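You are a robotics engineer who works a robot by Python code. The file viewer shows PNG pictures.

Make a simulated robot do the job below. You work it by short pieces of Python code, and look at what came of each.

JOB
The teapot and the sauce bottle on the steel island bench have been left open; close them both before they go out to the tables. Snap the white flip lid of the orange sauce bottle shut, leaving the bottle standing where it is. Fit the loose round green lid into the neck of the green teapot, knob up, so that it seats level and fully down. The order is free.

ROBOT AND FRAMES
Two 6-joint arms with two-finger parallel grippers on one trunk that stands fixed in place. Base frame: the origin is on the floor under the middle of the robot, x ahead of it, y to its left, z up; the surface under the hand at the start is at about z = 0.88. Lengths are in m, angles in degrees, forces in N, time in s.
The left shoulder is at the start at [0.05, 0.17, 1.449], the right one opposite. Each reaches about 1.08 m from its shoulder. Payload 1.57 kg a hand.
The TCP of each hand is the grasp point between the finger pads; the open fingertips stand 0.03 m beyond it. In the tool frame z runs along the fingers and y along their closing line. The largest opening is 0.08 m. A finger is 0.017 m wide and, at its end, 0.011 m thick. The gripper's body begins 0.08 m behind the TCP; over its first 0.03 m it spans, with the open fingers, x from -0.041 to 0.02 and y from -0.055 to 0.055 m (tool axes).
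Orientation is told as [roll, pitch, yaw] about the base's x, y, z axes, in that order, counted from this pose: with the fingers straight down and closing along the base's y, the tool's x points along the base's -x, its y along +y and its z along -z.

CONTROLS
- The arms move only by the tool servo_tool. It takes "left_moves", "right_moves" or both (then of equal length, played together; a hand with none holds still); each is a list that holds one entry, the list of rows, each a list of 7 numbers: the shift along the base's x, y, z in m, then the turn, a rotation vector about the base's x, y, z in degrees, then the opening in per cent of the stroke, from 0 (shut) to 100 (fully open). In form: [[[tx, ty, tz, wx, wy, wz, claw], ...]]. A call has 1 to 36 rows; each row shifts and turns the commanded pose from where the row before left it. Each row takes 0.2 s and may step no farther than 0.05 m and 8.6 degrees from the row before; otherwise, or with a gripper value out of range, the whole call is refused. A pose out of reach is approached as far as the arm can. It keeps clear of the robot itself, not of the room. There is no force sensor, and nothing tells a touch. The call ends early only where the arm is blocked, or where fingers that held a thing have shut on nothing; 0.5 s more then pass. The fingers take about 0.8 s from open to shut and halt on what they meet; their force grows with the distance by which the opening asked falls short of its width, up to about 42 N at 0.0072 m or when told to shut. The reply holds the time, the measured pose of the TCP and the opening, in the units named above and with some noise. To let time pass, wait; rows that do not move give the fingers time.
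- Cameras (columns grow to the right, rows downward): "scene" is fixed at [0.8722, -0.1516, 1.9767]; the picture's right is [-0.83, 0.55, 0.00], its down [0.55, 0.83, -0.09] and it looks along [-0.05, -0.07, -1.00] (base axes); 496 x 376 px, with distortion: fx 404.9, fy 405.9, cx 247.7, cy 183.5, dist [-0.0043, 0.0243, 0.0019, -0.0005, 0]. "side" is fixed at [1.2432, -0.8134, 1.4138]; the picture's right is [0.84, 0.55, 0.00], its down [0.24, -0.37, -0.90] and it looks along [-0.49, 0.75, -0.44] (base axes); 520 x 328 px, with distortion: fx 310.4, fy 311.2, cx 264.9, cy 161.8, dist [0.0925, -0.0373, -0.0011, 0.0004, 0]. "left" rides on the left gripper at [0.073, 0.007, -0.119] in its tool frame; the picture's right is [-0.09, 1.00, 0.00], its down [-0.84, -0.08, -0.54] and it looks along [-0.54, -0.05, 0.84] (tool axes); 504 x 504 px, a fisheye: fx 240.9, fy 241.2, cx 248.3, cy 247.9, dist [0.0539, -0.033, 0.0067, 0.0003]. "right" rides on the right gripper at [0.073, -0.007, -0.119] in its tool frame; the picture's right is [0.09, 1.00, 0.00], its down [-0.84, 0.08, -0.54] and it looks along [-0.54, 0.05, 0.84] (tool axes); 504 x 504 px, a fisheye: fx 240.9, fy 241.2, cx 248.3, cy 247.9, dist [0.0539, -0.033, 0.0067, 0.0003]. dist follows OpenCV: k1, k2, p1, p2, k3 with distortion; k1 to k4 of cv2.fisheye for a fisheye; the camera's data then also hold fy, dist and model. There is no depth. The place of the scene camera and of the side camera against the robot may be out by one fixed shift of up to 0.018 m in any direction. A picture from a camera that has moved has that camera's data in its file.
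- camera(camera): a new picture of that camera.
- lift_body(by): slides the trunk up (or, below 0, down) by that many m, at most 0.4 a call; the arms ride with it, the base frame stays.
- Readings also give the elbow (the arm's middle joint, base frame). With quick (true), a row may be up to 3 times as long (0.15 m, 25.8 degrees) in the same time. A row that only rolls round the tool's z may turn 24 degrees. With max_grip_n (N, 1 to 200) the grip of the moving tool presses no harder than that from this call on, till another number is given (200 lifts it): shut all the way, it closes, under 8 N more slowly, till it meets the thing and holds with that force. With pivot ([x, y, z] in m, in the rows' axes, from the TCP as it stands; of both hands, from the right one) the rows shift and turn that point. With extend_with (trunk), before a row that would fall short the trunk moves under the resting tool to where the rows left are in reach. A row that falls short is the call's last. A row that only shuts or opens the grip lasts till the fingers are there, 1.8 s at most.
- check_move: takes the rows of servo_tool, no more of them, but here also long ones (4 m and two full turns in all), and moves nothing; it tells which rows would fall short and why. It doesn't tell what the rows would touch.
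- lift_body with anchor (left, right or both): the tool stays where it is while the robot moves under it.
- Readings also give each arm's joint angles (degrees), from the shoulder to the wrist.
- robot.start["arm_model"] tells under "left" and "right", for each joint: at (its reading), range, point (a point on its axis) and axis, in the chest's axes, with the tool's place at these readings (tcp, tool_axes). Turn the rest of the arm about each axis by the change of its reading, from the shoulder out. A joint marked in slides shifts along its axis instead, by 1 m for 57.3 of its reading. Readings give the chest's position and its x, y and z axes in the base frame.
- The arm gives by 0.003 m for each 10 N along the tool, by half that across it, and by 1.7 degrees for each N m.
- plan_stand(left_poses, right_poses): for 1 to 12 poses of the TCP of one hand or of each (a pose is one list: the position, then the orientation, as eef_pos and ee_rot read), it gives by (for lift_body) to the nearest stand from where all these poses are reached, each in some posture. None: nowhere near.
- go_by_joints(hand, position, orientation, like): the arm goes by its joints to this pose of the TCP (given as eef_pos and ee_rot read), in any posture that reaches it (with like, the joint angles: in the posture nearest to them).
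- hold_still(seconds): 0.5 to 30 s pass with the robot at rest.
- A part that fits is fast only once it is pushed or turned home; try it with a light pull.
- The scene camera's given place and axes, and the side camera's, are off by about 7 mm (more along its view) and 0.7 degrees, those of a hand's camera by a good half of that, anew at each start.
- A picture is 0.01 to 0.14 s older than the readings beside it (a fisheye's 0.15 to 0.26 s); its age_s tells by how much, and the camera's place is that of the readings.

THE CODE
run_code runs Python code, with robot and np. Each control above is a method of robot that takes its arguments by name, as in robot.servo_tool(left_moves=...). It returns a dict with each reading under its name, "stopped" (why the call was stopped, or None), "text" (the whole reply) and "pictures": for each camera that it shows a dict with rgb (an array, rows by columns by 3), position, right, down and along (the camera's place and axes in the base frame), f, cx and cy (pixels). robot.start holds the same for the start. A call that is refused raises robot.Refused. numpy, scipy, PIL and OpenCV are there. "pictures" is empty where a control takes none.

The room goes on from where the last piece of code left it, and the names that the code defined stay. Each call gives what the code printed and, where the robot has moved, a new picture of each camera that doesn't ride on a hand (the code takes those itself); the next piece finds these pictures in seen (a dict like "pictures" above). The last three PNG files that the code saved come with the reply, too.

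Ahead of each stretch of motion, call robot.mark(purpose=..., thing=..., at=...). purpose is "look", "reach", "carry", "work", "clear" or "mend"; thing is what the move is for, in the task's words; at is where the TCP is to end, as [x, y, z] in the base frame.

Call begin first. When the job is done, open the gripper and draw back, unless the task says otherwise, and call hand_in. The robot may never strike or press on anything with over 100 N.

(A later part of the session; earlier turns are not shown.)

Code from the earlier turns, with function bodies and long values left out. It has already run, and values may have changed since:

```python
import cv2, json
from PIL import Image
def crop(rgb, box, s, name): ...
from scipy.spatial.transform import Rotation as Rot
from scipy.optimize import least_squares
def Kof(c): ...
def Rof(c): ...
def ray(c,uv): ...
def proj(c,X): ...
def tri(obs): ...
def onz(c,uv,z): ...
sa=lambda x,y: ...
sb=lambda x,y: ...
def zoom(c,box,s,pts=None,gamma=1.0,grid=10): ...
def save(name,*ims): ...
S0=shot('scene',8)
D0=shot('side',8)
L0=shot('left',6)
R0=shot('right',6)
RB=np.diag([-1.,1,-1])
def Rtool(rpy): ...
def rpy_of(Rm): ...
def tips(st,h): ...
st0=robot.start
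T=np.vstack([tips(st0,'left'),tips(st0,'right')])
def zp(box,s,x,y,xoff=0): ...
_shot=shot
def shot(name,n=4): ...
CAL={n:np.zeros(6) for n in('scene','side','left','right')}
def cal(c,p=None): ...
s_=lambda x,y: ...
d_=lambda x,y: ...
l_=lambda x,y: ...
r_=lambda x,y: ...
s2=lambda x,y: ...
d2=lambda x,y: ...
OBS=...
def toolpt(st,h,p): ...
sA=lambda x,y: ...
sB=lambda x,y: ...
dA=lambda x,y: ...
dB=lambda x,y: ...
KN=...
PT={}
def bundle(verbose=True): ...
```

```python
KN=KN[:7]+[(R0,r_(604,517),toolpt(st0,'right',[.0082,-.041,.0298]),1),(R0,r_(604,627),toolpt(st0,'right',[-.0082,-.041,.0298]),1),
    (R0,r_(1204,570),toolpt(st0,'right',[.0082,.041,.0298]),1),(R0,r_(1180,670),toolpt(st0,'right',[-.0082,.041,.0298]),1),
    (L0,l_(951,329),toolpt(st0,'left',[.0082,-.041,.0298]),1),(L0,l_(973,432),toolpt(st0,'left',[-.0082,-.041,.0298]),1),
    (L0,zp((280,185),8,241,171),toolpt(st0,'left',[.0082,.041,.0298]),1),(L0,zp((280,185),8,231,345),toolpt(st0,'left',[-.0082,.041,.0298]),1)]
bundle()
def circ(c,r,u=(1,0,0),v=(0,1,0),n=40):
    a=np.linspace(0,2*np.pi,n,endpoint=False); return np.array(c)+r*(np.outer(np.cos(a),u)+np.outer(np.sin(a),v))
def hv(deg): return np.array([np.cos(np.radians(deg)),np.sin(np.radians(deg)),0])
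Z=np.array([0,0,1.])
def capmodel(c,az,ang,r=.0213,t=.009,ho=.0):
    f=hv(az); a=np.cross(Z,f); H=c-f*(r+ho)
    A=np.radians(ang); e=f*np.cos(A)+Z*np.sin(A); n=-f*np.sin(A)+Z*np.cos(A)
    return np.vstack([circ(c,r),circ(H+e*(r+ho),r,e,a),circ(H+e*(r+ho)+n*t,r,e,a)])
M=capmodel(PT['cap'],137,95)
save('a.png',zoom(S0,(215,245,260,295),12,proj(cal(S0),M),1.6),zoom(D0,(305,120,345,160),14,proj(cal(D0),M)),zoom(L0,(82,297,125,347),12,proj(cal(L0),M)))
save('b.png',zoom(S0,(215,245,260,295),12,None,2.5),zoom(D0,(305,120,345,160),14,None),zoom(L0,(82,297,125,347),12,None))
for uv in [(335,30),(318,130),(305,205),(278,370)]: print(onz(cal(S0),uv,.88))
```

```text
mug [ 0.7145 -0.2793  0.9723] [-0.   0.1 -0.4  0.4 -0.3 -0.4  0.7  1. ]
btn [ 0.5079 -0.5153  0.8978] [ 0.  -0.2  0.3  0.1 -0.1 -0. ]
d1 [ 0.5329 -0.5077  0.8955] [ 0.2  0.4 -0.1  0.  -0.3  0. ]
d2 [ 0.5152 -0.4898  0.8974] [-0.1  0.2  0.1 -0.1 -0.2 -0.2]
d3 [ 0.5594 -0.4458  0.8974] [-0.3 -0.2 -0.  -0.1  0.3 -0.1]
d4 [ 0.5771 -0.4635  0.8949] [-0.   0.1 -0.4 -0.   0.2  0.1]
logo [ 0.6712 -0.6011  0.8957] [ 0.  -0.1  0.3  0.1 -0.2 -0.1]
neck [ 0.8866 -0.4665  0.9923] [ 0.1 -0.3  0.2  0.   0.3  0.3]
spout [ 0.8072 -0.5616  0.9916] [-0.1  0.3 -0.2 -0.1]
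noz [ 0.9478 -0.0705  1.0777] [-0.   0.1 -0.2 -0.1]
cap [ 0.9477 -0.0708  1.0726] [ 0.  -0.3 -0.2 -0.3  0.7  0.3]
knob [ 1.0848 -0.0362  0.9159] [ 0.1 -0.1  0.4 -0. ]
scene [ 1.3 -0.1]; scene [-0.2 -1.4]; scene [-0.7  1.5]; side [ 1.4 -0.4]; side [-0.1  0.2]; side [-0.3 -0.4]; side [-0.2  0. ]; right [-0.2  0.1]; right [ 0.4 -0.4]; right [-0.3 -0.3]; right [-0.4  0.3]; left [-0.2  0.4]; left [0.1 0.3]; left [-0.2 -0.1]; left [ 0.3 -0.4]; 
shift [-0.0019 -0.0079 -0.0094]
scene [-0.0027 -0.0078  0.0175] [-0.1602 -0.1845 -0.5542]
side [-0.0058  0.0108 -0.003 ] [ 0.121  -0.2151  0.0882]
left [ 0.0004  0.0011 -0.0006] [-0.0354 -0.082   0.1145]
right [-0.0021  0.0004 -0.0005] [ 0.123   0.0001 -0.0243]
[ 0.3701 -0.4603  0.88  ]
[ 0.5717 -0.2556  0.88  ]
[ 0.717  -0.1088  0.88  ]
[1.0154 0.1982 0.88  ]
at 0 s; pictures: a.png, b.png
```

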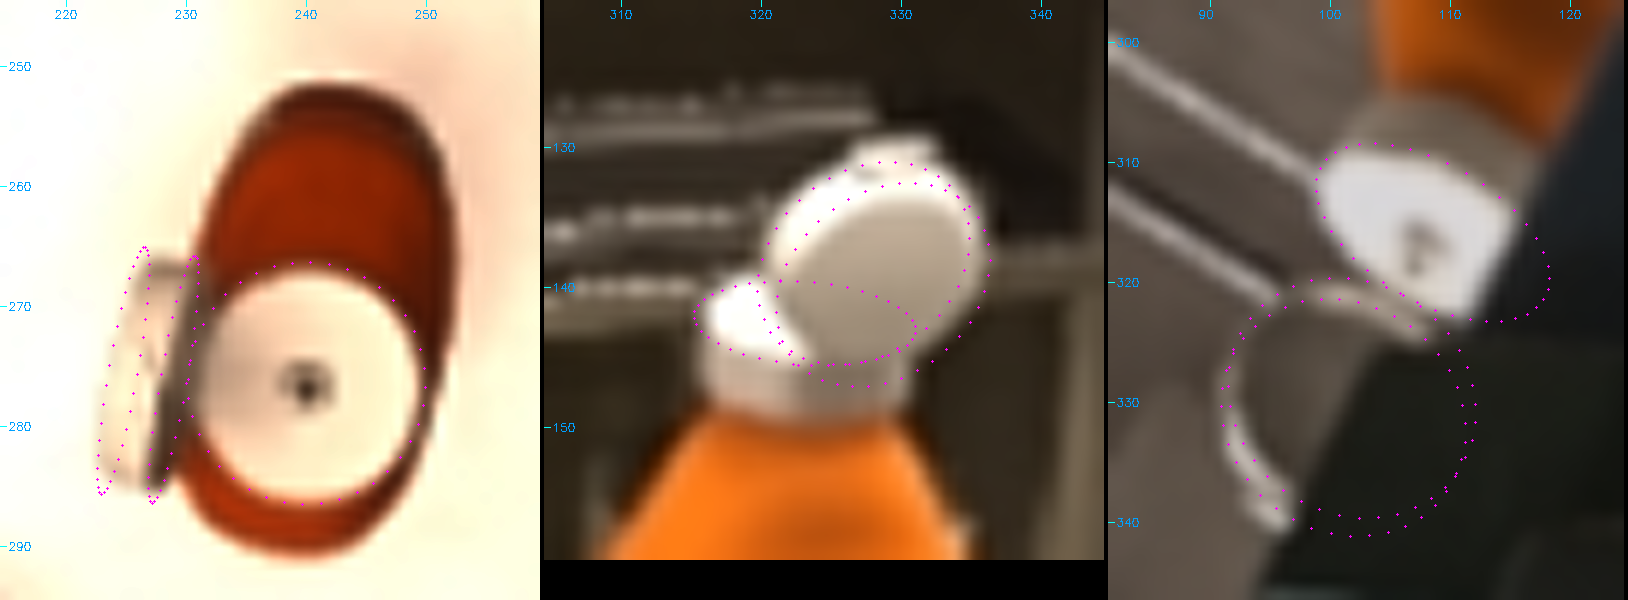

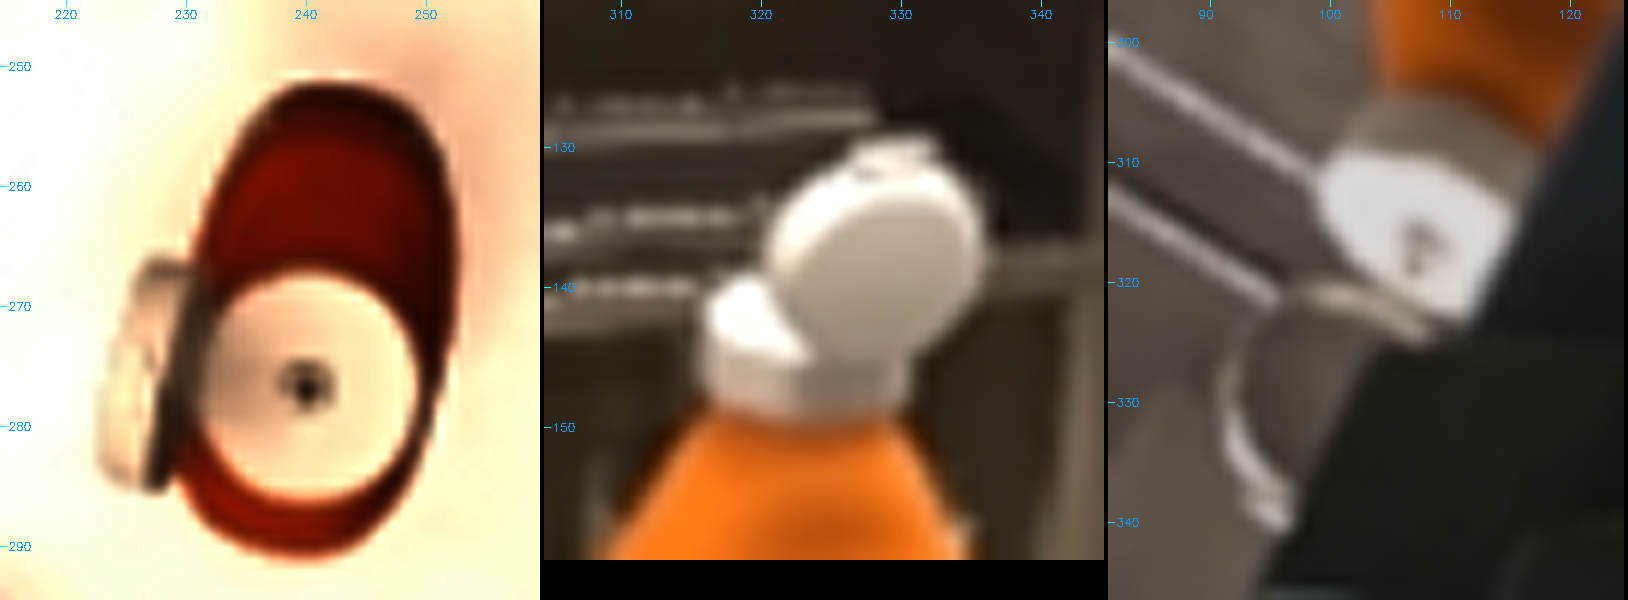

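```python
for dz in (-.002,-.005,-.015):
    print(dz,robot.check_move(right_moves=[[[0,0,dz,0,0,0,100]]])['text'])
LT=0.22
SH={'left':np.array([0.05,0.1694]),'right':np.array([0.05,-0.1706])}
def Rat(az,tilt): return Rot.from_euler('xyz',[0,-tilt,az],degrees=True).as_matrix()@RB
from scipy.optimize import brentq
def pose_pt(X,az,zW,off):
    "pose that puts tool point off at X with the wrist at height zW"
    off=np.array(off); g=lambda t:(zW+(Rat(az,t)@(off+[0,0,LT]))[2]-X[2])
    t=brentq(g,3,110); Rm=Rat(az,t); return np.array(X)-Rm@off,Rm,t
def wrist(p,Rm): return p-Rm[:,2]*LT
CAP=PT['cap'].copy(); AZ=137; f_=hv(AZ); a_=hv(AZ-90); RC=.0205; TL=.010
EDGE=np.array([.0085,0,.03])
def Cpt(al,s=.033):
    A=np.radians(al); return CAP-f_*RC+(f_*np.cos(A)+Z*np.sin(A))*s+(-f_*np.sin(A)+Z*np.cos(A))*TL
zW1=1.275
for al in (95,70,45,20,0):
    p,Rm,t=pose_pt(Cpt(al)-f_*.010,47,zW1,EDGE); W=wrist(p,Rm); print(al,p,round(t,1),W,np.linalg.norm(W[:2]-SH['right']))
print(robot.plan_stand(right_poses=[list(p)+list(rpy_of(Rm))])['text'])
G=np.array([0,0,.021])
for az,t in((-35,54),(-39,58),(-40,58),(-42,60)):
    Rm=Rat(az,t); p=PT['knob']-[0,0,.003]-Rm@G; W=wrist(p,Rm)
    print(az,t,p,W,np.linalg.norm(W[:2]-SH['left']),robot.plan_stand(left_poses=[list(p)+list(rpy_of(Rm))])['text'])
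print('bench corner',onz(cal(R0),(132,15),.88))
print('grinder',onz(cal(S0),(155,20),.88),onz(cal(S0),(142,82),.88),onz(cal(S0),(92,98),1.1), 'mincer',onz(cal(S0),(114,200),.88),onz(cal(S0),(100,266),.88),onz(cal(S0),(45,295),1.05))
```

```text
-0.002 every row is in reach
-0.005 right hand would fall short: row 1 (row 1: the arm can't take that pose from this posture; short by 0.005 m and 0.0 degrees; no clear posture reaches the last pose from here; with extend_with the robot looks for a place from which the rows are in reach)
-0.015 right hand would fall short: row 1 (row 1: the arm can't take that pose from this posture; short by 0.015 m and 0.0 degrees; no clear posture reaches the last pose from here; with extend_with the robot looks for a place from which the rows are in reach)
95 [ 0.9677 -0.1128  1.1307] 49.0 [ 0.8545 -0.2343  1.275 ] 0.8069751769466166
70 [ 0.9567 -0.103   1.1329] 49.8 [ 0.8422 -0.2259  1.275 ] 0.7940931457269556
45 [ 0.9466 -0.0928  1.1293] 48.5 [ 0.8342 -0.2133  1.275 ] 0.7853610509222295
20 [ 0.9393 -0.084   1.1204] 45.4 [ 0.8325 -0.1985  1.275 ] 0.7830433388814527
0 [ 0.9366 -0.079   1.1107] 41.7 [ 0.8368 -0.186   1.275 ] 0.7869544540475985
by: None
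-35 54 [ 1.0709 -0.0265  0.9253] [0.9251 0.0756 1.0546] 0.8800931277044205 by: None
-39 58 [ 1.071  -0.025   0.9241] [0.926  0.0924 1.0406] 0.8793390330782339 by: None
-40 58 [ 1.0712 -0.0248  0.9241] [0.9282 0.0951 1.0406] 0.8813631116989579 by: None
-42 60 [ 1.0713 -0.0241  0.9234] [0.9297 0.1034 1.0334] 0.8821603853149985 by: None
bench corner [ 0.2795 -0.5494  0.88  ]
grinder [ 0.7691 -0.7645  0.88  ] [ 0.8949 -0.6356  0.88  ] [ 0.9989 -0.5696  1.1   ] mincer [ 1.1311 -0.4054  0.88  ] [ 1.2537 -0.2799  0.88  ] [ 1.3255 -0.2759  1.05  ]
at 0 s; pictures: scene, side
```

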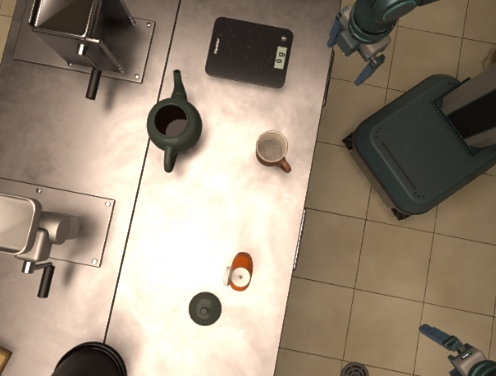

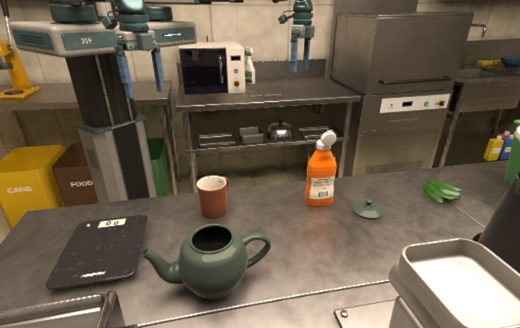

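```python
ST=dict(st0)
CMD={h:[np.array(st0[h+'_eef_pos']),Rtool(st0[h+'_ee_rot']),100.] for h in('left','right')}
def rows_of(h,poses):
    p0,R0_,g0=CMD[h]; rows=[]
    for p,Rm,g in poses:
        rows.append([float(x) for x in np.r_[p-p0,Rot.from_matrix(Rm@R0_.T).as_rotvec(degrees=True),g]]); p0,R0_=p,Rm
    return rows
def ease(n,e0=True,e1=True):
    v=np.ones(n)
    if n>=6:
        if e0: v[0]=.35;v[1]=.72
        if e1: v[-1]=.3;v[-2]=.68
    elif n>=3:
        if e0: v[0]=.6
        if e1: v[-1]=.5
    return np.cumsum(v)/v.sum()
def path(start,p1,R1,g1,n,via=None,e0=True,e1=True):
    "TCP straight (or Bezier) in plan view, orientation slerped, wrist at constant height"
    p0,R0_,g0=start; z0=wrist(p0,R0_)[2]; z1=wrist(p1,R1)[2]; rv=Rot.from_matrix(R1@R0_.T).as_rotvec(); out=[]
    for s in ease(n,e0,e1):
        Rm=Rot.from_rotvec(rv*s).as_matrix()@R0_
        p=p0+(p1-p0)*s if via is None else (1-s)**2*p0+2*s*(1-s)*np.r_[via[:2],0]+s*s*p1
        p=p.copy(); p[2]=z0+(z1-z0)*s+Rm[2,2]*LT; out.append([p,Rm,g0+(g1-g0)*min(1,s*1.4)])
    return out
def show(r):
    for h in('left','right'):
        p=np.array(r[h+'_eef_pos']);Rm=Rtool(r[h+'_ee_rot'])
        print(h,p,'err',p-CMD[h][0],'rot err',np.round(Rot.from_matrix(Rm@CMD[h][1].T).as_rotvec(degrees=True),2),'gap',r[h+'_finger_gap'],'zW',round(wrist(p,Rm)[2],4),r[h+'_joint angles'])
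    print('t',r['time_s'],'chest',r['chest position'],'stopped',r['stopped'])
def go(h,poses,**kw):
    global ST
    rows=rows_of(h,poses); t=robot.check_move(**{h+'_moves':[rows]})['text']
    if 'every row is in reach' not in t: raise Exception(t)
    r=robot.servo_tool(**{h+'_moves':[rows]},**kw); CMD[h]=[poses[-1][0].copy(),poses[-1][1].copy(),poses[-1][2]]; ST=r; show(r); return r
def lift(by):
    global ST
    r=robot.lift_body(by=float(by))
    for h in CMD: CMD[h][0]=CMD[h][0]+[0,0,by]
    ST=r; show(r); return r
zW0=wrist(*CMD['right'][:2])[2]; print(zW0,wrist(*CMD['left'][:2])[2])
PRE=Cpt(95)-f_*.024-a_*.035
p,Rm,t=pose_pt(PRE,47,zW1,EDGE); print(p,t)
ps=path(CMD['right'],p+[0,0,zW0-zW1],Rm,0,13,via=p-a_*.15)
rows=rows_of('right',ps); print(np.array(rows)); print(robot.check_move(right_moves=[rows])['text'])
print(np.array([q[0]+q[1]@EDGE-[0,0,zW0-zW1] for q in ps]))
Rm=Rat(-39,58); p=PT['knob']-[0,0,.003]-Rm@G; p[2]+=wrist(*CMD['left'][:2])[2]-wrist(p,Rm)[2]
print(robot.check_move(left_moves=[rows_of('left',path(CMD['left'],p,Rm,50,13))])['text'])
```

```text
1.4463983246076786 1.4478
[ 0.9541 -0.148   1.1307] 49.01596122171846
[[ 0.0194  0.0033  0.0001  0.6368 -1.4688  1.3897 95.5656]
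 [ 0.0386  0.0071  0.0007  1.31   -3.0214  2.8588 86.4434]
 [ 0.0508  0.0107  0.0021  1.8195 -4.1964  3.9705 73.7738]
 [ 0.0474  0.0116  0.0035  1.8195 -4.1964  3.9705 61.1041]
 [ 0.0439  0.0126  0.0048  1.8195 -4.1964  3.9705 48.4344]
 [ 0.0405  0.0136  0.0061  1.8195 -4.1964  3.9705 35.7647]
 [ 0.0371  0.0145  0.0073  1.8195 -4.1964  3.9705 23.095 ]
 [ 0.0337  0.0155  0.0084  1.8195 -4.1964  3.9705 10.4253]
 [ 0.0303  0.0165  0.0095  1.8195 -4.1964  3.9705  0.    ]
 [ 0.0269  0.0174  0.0104  1.8195 -4.1964  3.9705  0.    ]
 [ 0.0235  0.0184  0.0112  1.8195 -4.1964  3.9705  0.    ]
 [ 0.0141  0.0131  0.008   1.2373 -2.8536  2.7     0.    ]
 [ 0.0057  0.0059  0.0036  0.5458 -1.2589  1.1912  0.    ]]
every row is in reach
[[ 0.5535 -0.3047  1.0249]
 [ 0.5937 -0.2973  1.0252]
 [ 0.6467 -0.286   1.027 ]
 [ 0.6962 -0.2736  1.0303]
 [ 0.7422 -0.2601  1.0352]
 [ 0.7848 -0.2454  1.0415]
 [ 0.8239 -0.2297  1.0492]
 [ 0.8595 -0.2129  1.0582]
 [ 0.8915 -0.195   1.0683]
 [ 0.92   -0.176   1.0796]
 [ 0.9448 -0.1561  1.0918]
 [ 0.9597 -0.1419  1.1006]
 [ 0.9657 -0.1355  1.1046]]
left hand would fall short: row 13 (row 13: joint 2, 3 at its end (1 is at the shoulder); short by 0.005 m and 1.0 degrees; no clear posture reaches the last pose from here; with extend_with the robot looks for a place from which the rows are in reach)
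at 0 s; pictures: scene, side
```

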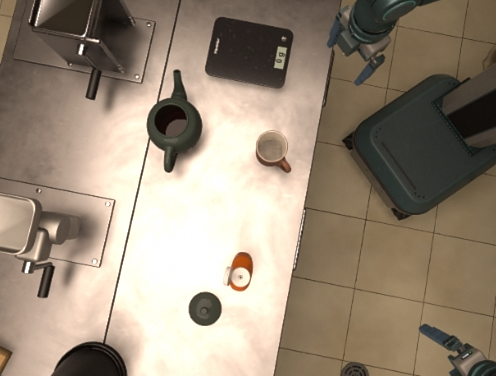

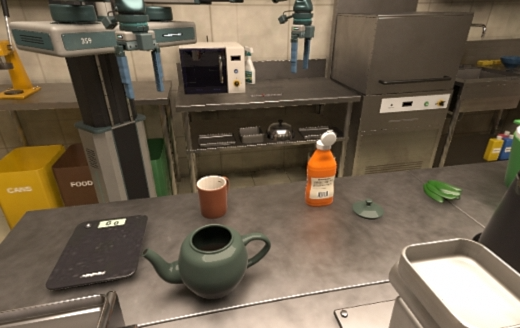

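```python
def ok_left(az,t,gz,X=None):
    X=PT['knob']-[0,0,.003] if X is None else X
    Rm=Rat(az,t); p=X-Rm@[0,0,gz]; W=wrist(p,Rm); cam=p+Rm@[.073,.007,-.119]
    p=p.copy(); p[2]+=wrist(*CMD['left'][:2])[2]-W[2]
    tx=robot.check_move(left_moves=[rows_of('left',path(CMD['left'],p,Rm,50,6))])['text']
    print(az,t,gz,'r',round(np.linalg.norm(W[:2]-SH['left']),4),'cam',cam,tx[:130])
for az,t,gz in [(-39,59,.021),(-39,60,.021),(-39,61,.021),(-39,62,.021),(-39,63,.021),(-36,58,.023),(-36,59,.023),(-35,57,.023),(-35,58,.023),(-37,59,.023),(-37,60,.023)]: ok_left(az,t,gz)
ok_left(-36,59,.023,PT['neck']+[0,0,.025])
# bottle body outline
for zz,wa,wf in((1.015,.040,.0235),):
    E=np.vstack([np.array([CAP[0],CAP[1],z_])+np.outer(np.cos(np.linspace(0,6.28,50))*wa,a_)+np.outer(np.sin(np.linspace(0,6.28,50))*wf,f_) for z_ in(zz,.885)])
K=PT['knob']; E=np.vstack([E,circ([K[0],K[1],.889],.0435),circ(K-[0,0,.003],.009,n=16)])
save('a.png',zoom(S0,(180,240,265,335),8,proj(cal(S0),E)),zoom(D0,(295,120,390,225),8,proj(cal(D0),E)))
B=np.array([toolpt(st0,'right',[x,y,z]) for x in(-.02,.02) for y in(-.045,.045) for z in(-.08,-.11)])
save('b.png',zoom(S0,(315,0,425,100),6,proj(cal(S0),B),.7),zoom(D0,(90,0,190,110),6,proj(cal(D0),np.vstack([B,R0['position']])),.7),zoom(D0,(260,0,340,90),7,proj(cal(D0),L0['position']),.7))
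```

```text
-39 59 0.021 r 0.8775 cam [0.9667 0.0684 0.9225] every row is in reach
-39 60 0.021 r 0.8757 cam [0.9666 0.0685 0.9197] every row is in reach
-39 61 0.021 r 0.874 cam [0.9665 0.0685 0.917 ] every row is in reach
-39 62 0.021 r 0.8724 cam [0.9665 0.0686 0.9142] every row is in reach
-39 63 0.021 r 0.8708 cam [0.9665 0.0686 0.9114] every row is in reach
-36 58 0.023 r 0.8722 cam [0.9602 0.063  0.9263] every row is in reach
-36 59 0.023 r 0.8703 cam [0.96   0.0631 0.9235] every row is in reach
-35 57 0.023 r 0.8724 cam [0.9587 0.0606 0.929 ] every row is in reach
-35 58 0.023 r 0.8704 cam [0.9585 0.0608 0.9263] every row is in reach
-37 59 0.023 r 0.8721 cam [0.9618 0.0652 0.9235] every row is in reach
-37 60 0.023 r 0.8703 cam [0.9616 0.0653 0.9207] every row is in reach
-36 59 0.023 r 0.8426 cam [ 0.7618 -0.3672  1.0279] every row is in reach
at 0 s; pictures: scene, side, a.png, b.png
```

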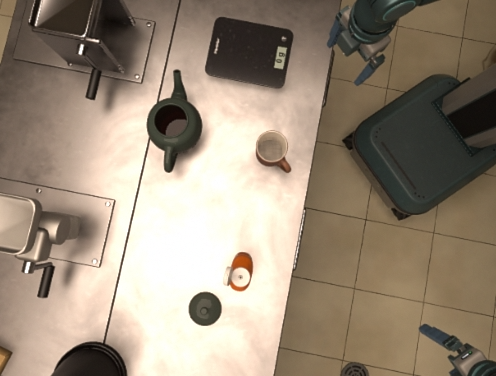

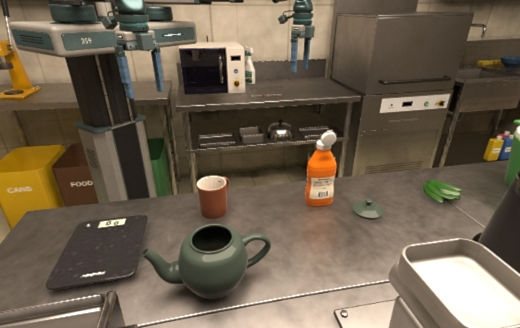

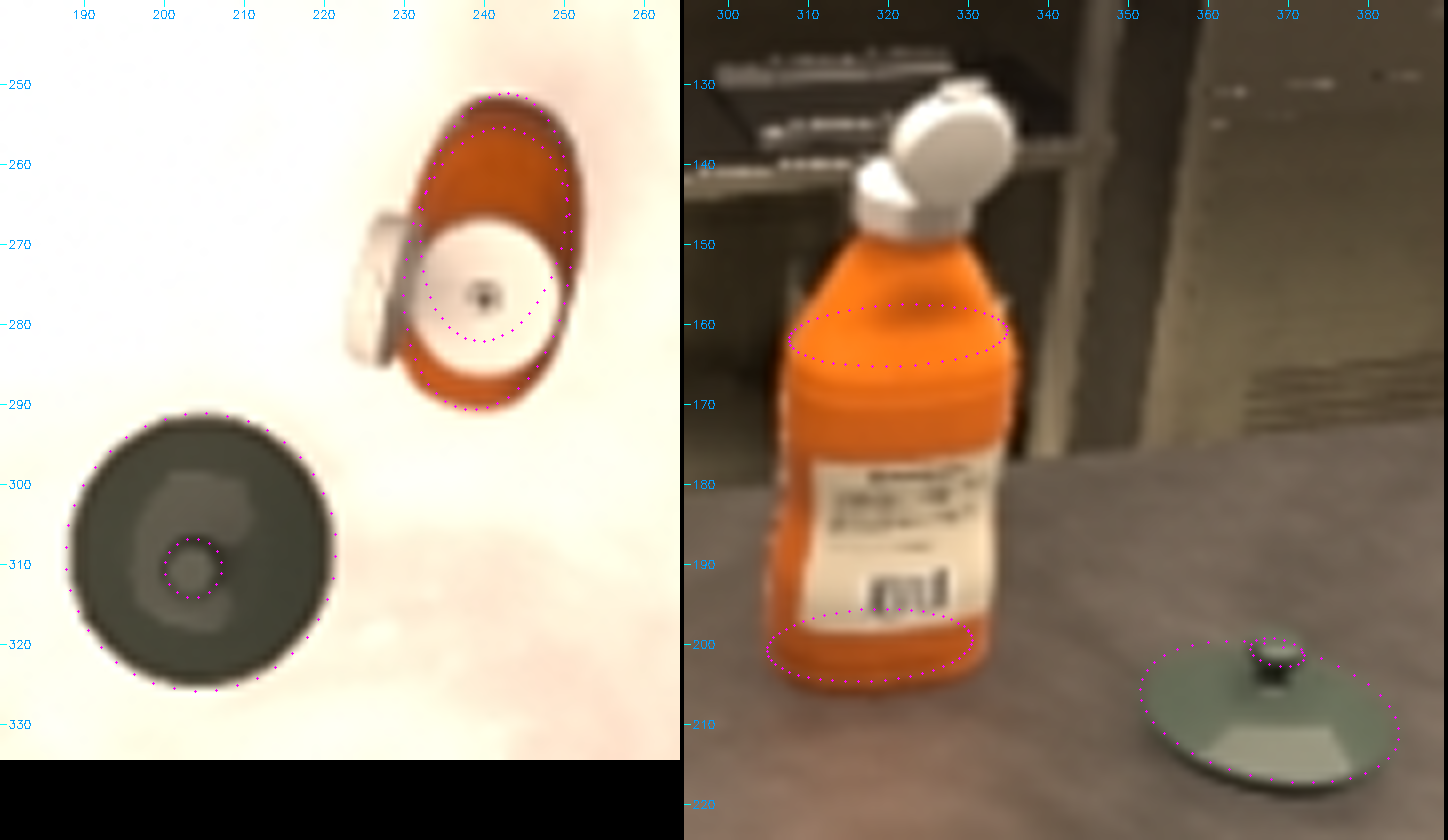

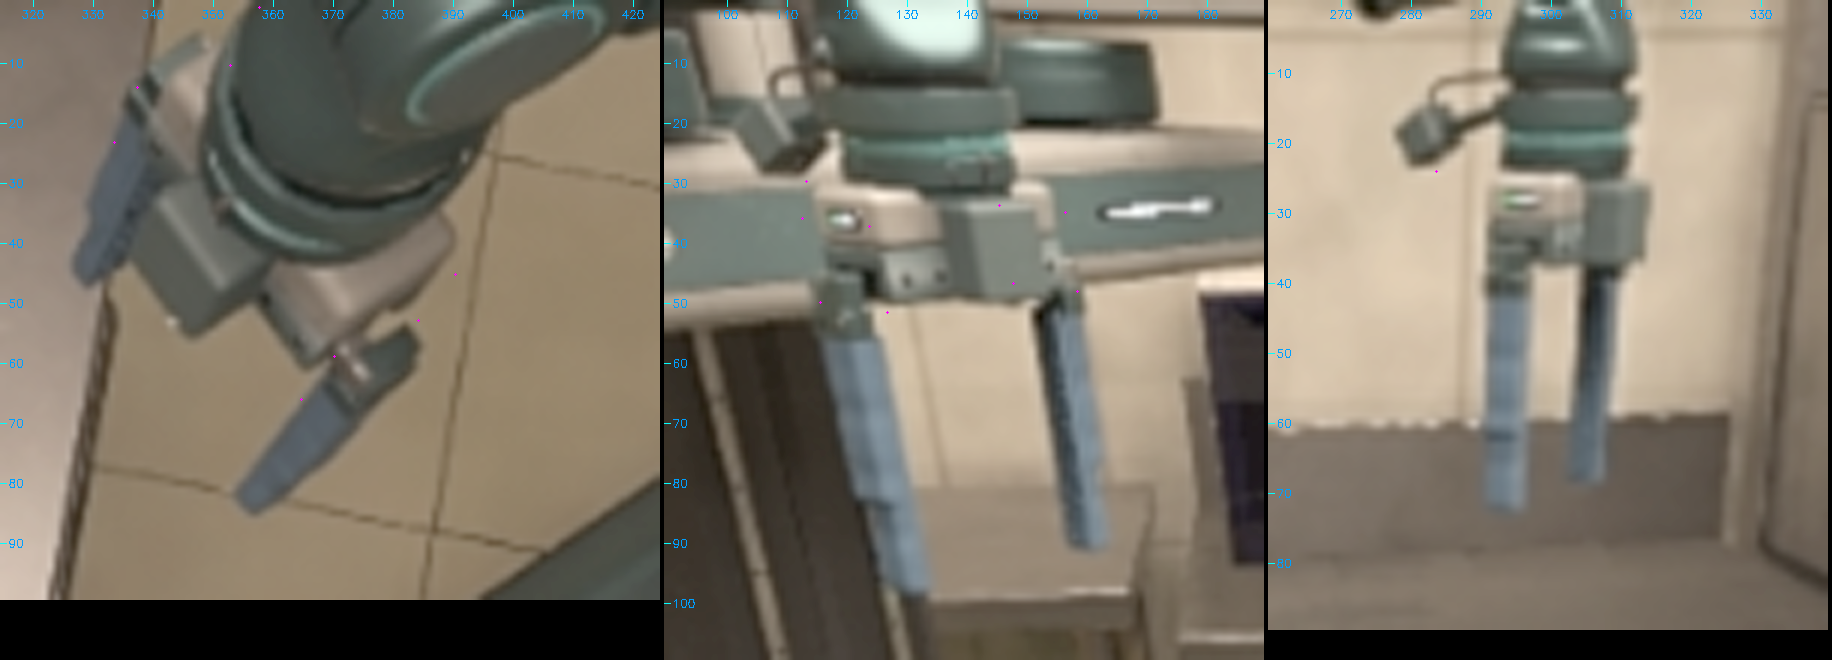

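```python
p,Rm,t=pose_pt(PRE,47,zW1,EDGE)
robot.mark(purpose='reach',thing='white flip lid of the orange sauce bottle',at=[float(x) for x in p])
lift(zW1-zW0)
r=go('right',path(CMD['right'],p,Rm,0,14,via=p-a_*.15))
st1=r; S1=shot('scene');D1=shot('side');R1=shot('right');L1=shot('left')
M=capmodel(CAP,137,95,RC,TL); T=tips(st1,'right')
save('a.png',zoom(R1,(0,0,504,504),2,None,.8,50),zoom(L1,(0,0,504,504),2,None,.8,50))
save('b.png',zoom(R1,(210,150,350,290),7,proj(cal(R1),np.vstack([M,T])),.8))
save('c.png',zoom(S1,(190,215,270,300),9,proj(cal(S1),T),.8),zoom(D1,(270,85,350,165),9,proj(cal(D1),T),.8))
```

```text
left [0.7131 0.2238 1.0551] err [-0.0004 -0.0009 -0.0013] rot err [0.  0.1 0. ] gap 0.08 zW 1.2751 [4.6, 0.0, 7.5, 7.5, 0.0, -90.0, -4.6]
right [ 0.5434 -0.3079  1.0547] err [ 0.0015  0.0002 -0.0003] rot err [0. 0. 0.] gap 0.0802 zW 1.2747 [15.7, 0.0, 3.3, 3.0, 0.0, -90.0, -15.7]
t 2.3 chest [0.0016, -0.0006, 1.2762] stopped None
left [0.712  0.2224 1.0549] err [-0.0015 -0.0023 -0.0015] rot err [0.  0.1 0. ] gap 0.08 zW 1.2749 [4.7, 0.0, 7.5, 7.5, 0.0, -90.0, -4.6]
right [ 0.9531 -0.1478  1.1325] err [-0.001   0.0002  0.0018] rot err [ 0.21 -0.19 -0.  ] gap 0.0001 zW 1.276 [7.3, 0.0, 11.4, 11.1, 43.4, -63.6, -64.9]
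t 6.2 chest [0.0028, -0.0003, 1.2765] stopped None
at 6 s; pictures: scene, side, b.png, c.png
```

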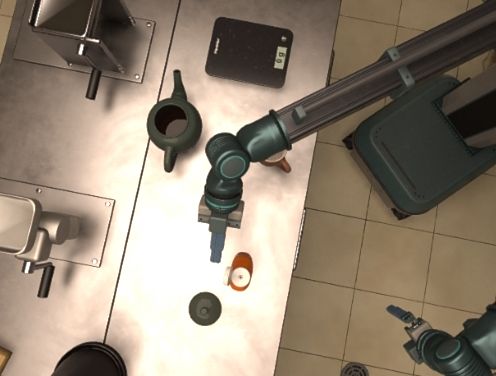

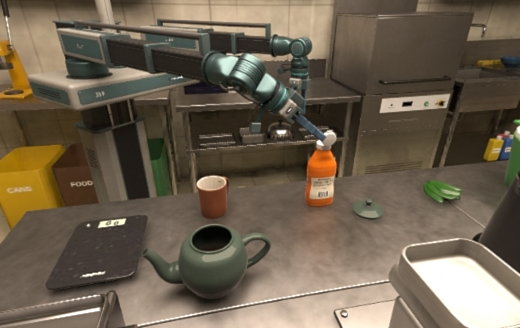

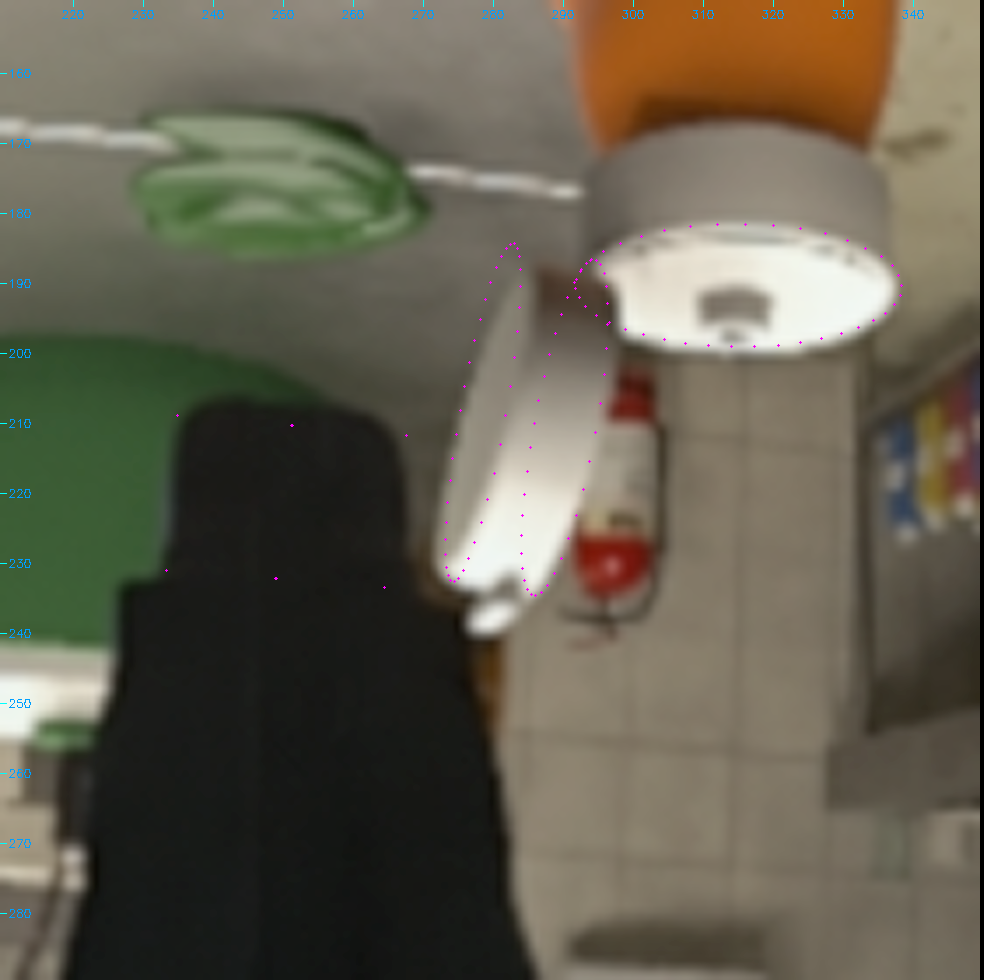

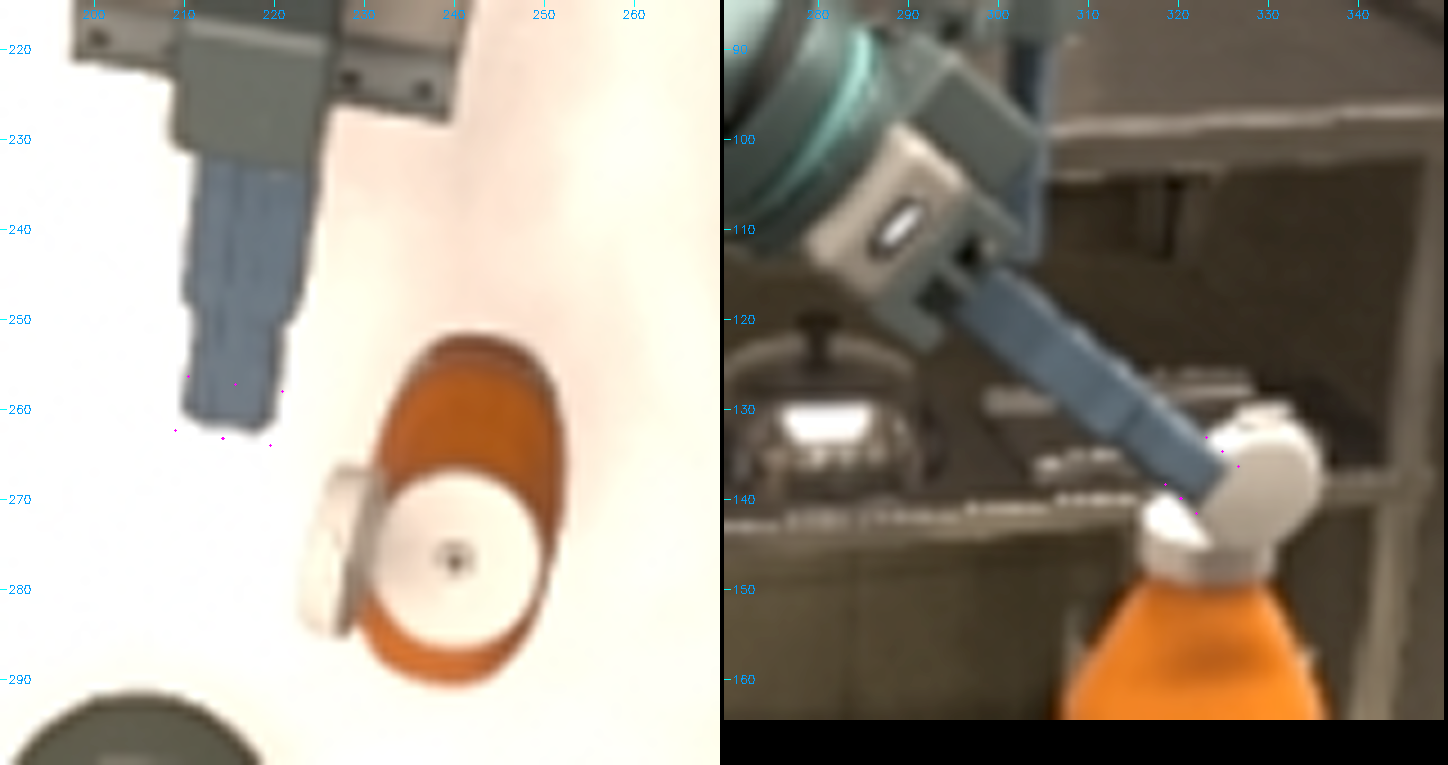

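```python
def rp(X,g=0):
    p,Rm,t=pose_pt(X,47,zW1,EDGE); return [p,Rm,g]
ps=[rp(Cpt(95)+f_*df+a_*da) for df,da in((-.0225,-.025),(-.020,-.012),(-.0155,-.002))]+[rp(Cpt(al)-f_*.010) for al in(90,79,70,65)]
robot.mark(purpose='work',thing='white flip lid of the orange sauce bottle',at=[float(x) for x in ps[-1][0]])
r=go('right',ps)
def look_bottle(ang,box=(190,60,330,260)):
    S=shot('scene');D=shot('side');Rr=shot('right',6)
    M=capmodel(CAP,137,ang,RC,TL)
    save('a.png',np.ascontiguousarray(zoom(Rr,box,5,proj(cal(Rr),M),.8,0)[::-1,::-1]),np.ascontiguousarray(zoom(Rr,box,5,None,.8,0)[::-1,::-1]))
    save('b.png',zoom(S,(200,230,270,300),9,proj(cal(S),M[:40]),.8),zoom(D,(285,110,350,215),7,proj(cal(D),np.vstack([M[:40],E[:100]])),.8))
    return S,D,Rr
S2,D2,R2=look_bottle(65)
```

```text
left [0.7121 0.2225 1.0548] err [-0.0014 -0.0022 -0.0016] rot err [0.  0.1 0. ] gap 0.08 zW 1.2748 [4.7, 0.0, 7.5, 7.5, 0.0, -90.0, -4.7]
right [ 0.953  -0.1004  1.1328] err [-0.0016  0.0006  0.0002] rot err [ 0.37 -0.08 -0.07] gap 0.0001 zW 1.2742 [4.0, 0.0, 11.3, 11.0, 42.7, -61.2, -62.3]
t 8.1 chest [0.0029, -0.0003, 1.2765] stopped None
at 8 s; pictures: scene, side, a.png, b.png
```

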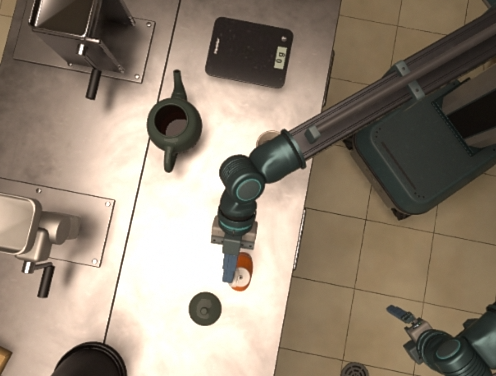

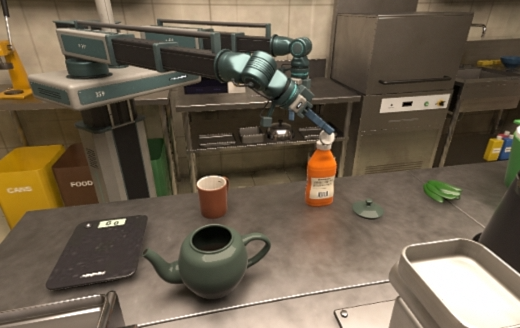

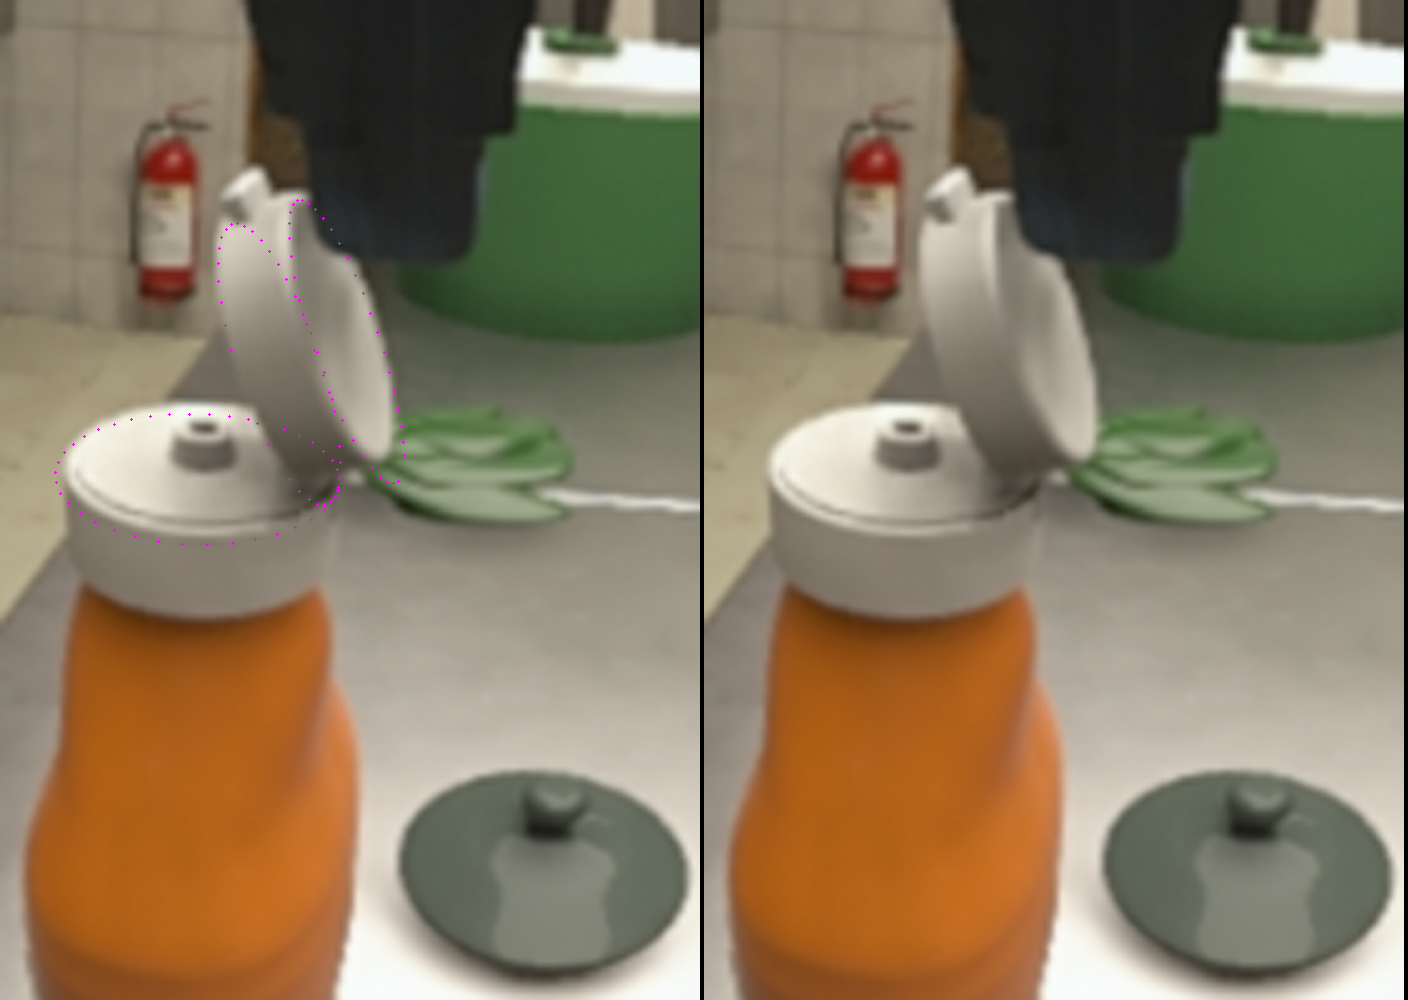

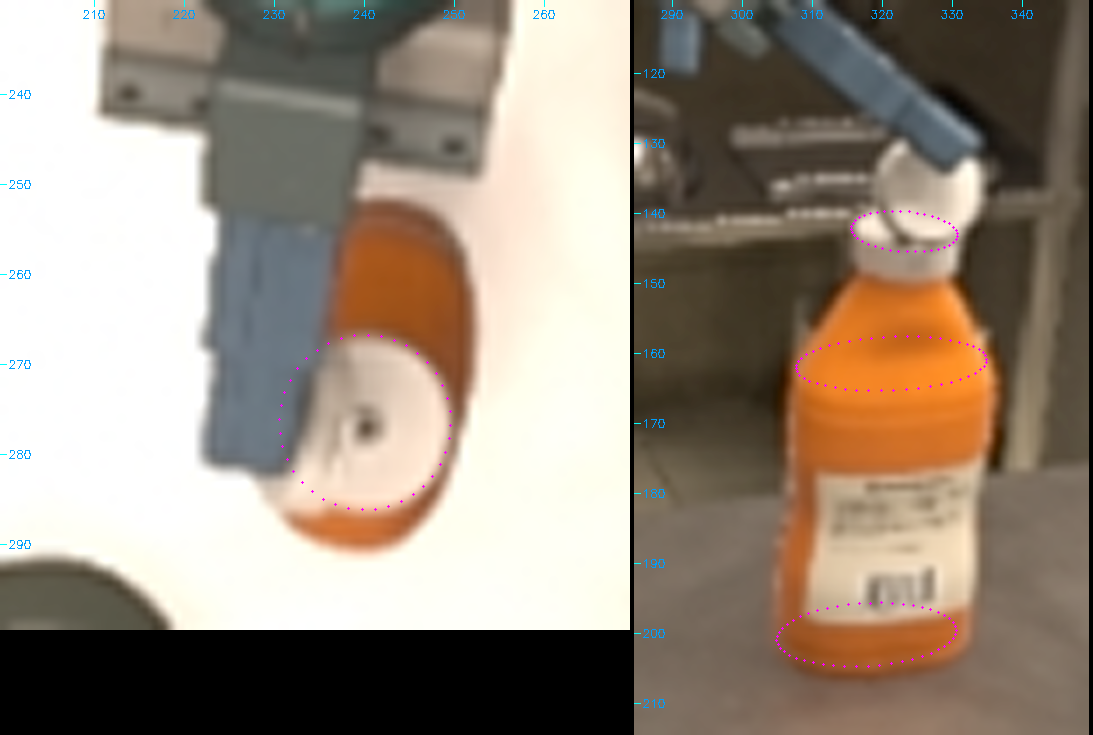

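```python
ps=[rp(Cpt(al)-f_*.010+a_*.001) for al in(57,46,35,24,14,7,2,0)]
robot.mark(purpose='work',thing='white flip lid of the orange sauce bottle',at=[float(x) for x in ps[-1][0]])
r=go('right',ps)
print('edge',toolpt(r,'right',EDGE))
S3,D3,R3=look_bottle(0,(190,110,320,260))
```

```text
left [0.7116 0.2226 1.0553] err [-0.0019 -0.0021 -0.0011] rot err [0.  0.1 0. ] gap 0.08 zW 1.2753 [4.7, 0.0, 7.5, 7.5, 0.0, -90.0, -4.6]
right [ 0.9367 -0.076   1.1143] err [-0.0005  0.0023  0.0036] rot err [ 0.33 -0.41 -0.07] gap 0.0001 zW 1.2773 [1.1, 0.0, 11.1, 10.9, 33.9, -63.2, -56.3]
t 10.0 chest [0.0023, -0.0001, 1.2767] stopped None
edge [ 0.9462 -0.0659  1.0864]
at 10 s; pictures: scene, side, a.png, b.png
```

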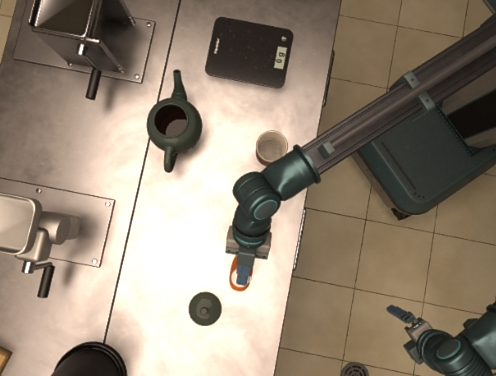

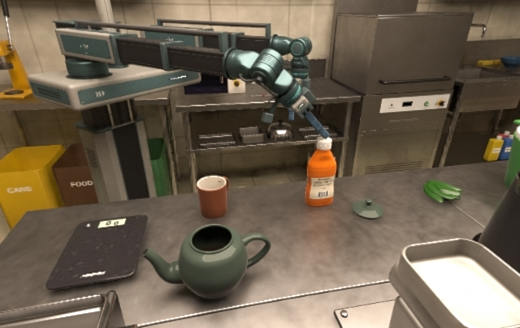

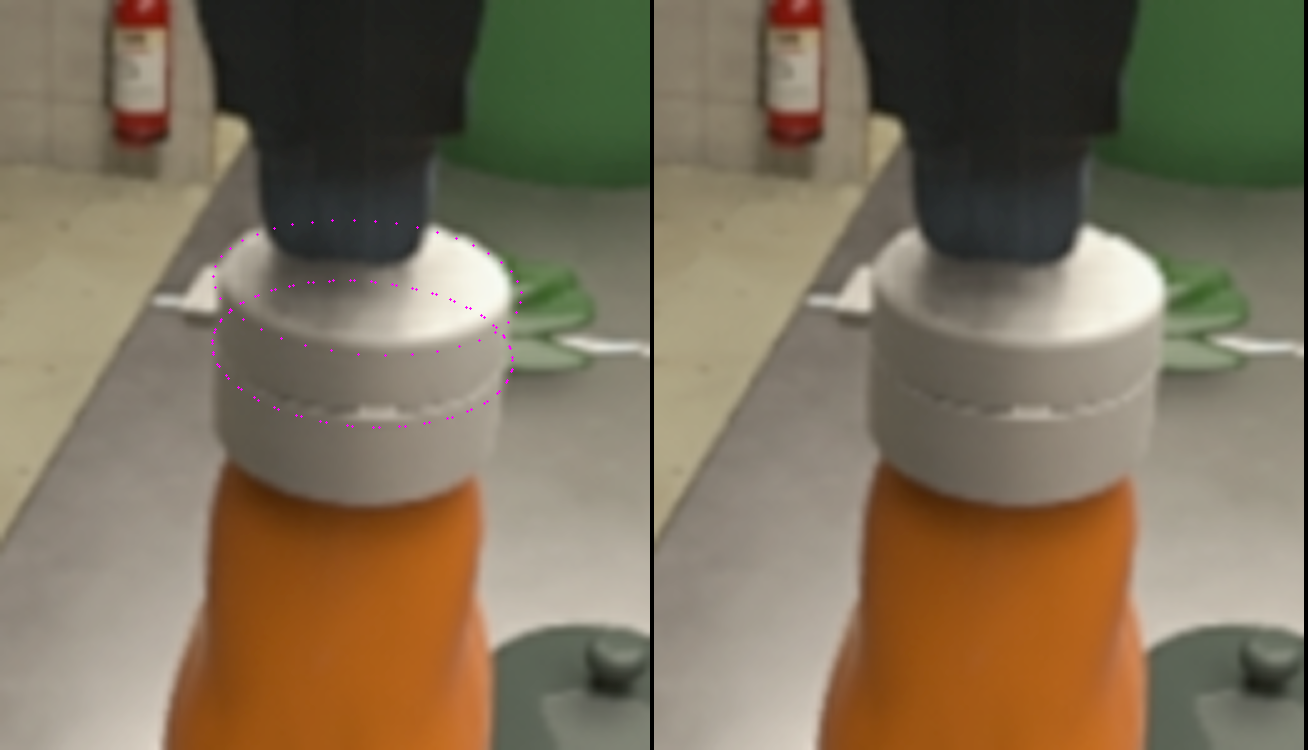

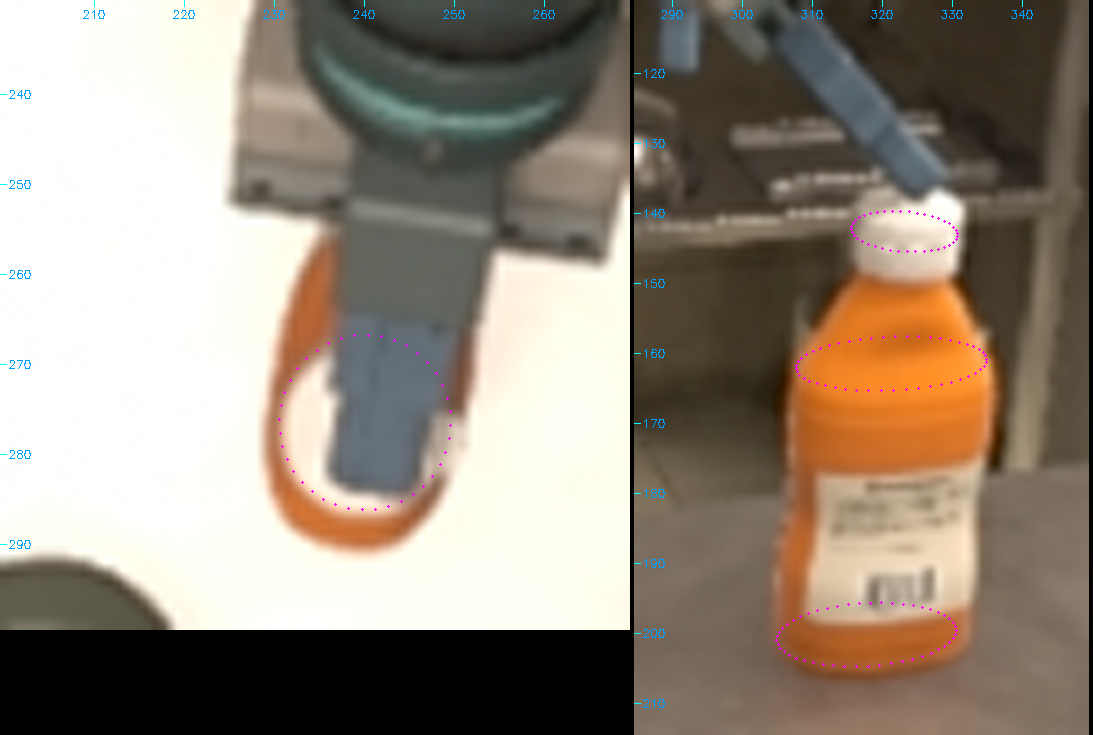

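```python
X0=Cpt(0)-f_*.010+a_*.001
ps=[rp(X0-Z*d) for d in(.0015,.003)]
robot.mark(purpose='work',thing='white flip lid of the orange sauce bottle',at=[float(x) for x in ps[-1][0]])
r=go('right',ps)
print('edge',toolpt(r,'right',EDGE))
S4,D4,R4=look_bottle(0,(190,110,320,260))
fl=lambda im:np.ascontiguousarray(im[::-1,::-1])
save('a.png',fl(zoom(R3,(205,145,300,230),9,None,.9,0)),fl(zoom(R4,(205,145,300,230),9,None,.9,0)))
```

```text
left [0.7115 0.2246 1.0563] err [-0.002  -0.0001 -0.0001] rot err [0. 0. 0.] gap 0.08 zW 1.2763 [4.7, 0.0, 7.5, 7.5, 0.0, -90.0, -4.6]
right [ 0.9364 -0.0759  1.1143] err [-0.0012  0.002   0.0064] rot err [ 0.61 -0.98 -0.26] gap 0.0001 zW 1.2786 [1.0, 0.0, 11.1, 10.9, 33.3, -63.2, -56.0]
t 10.6 chest [0.0002, 0.0006, 1.2774] stopped None
edge [ 0.9458 -0.0661  1.0862]
at 11 s; pictures: scene, side, b.png, a.png
```

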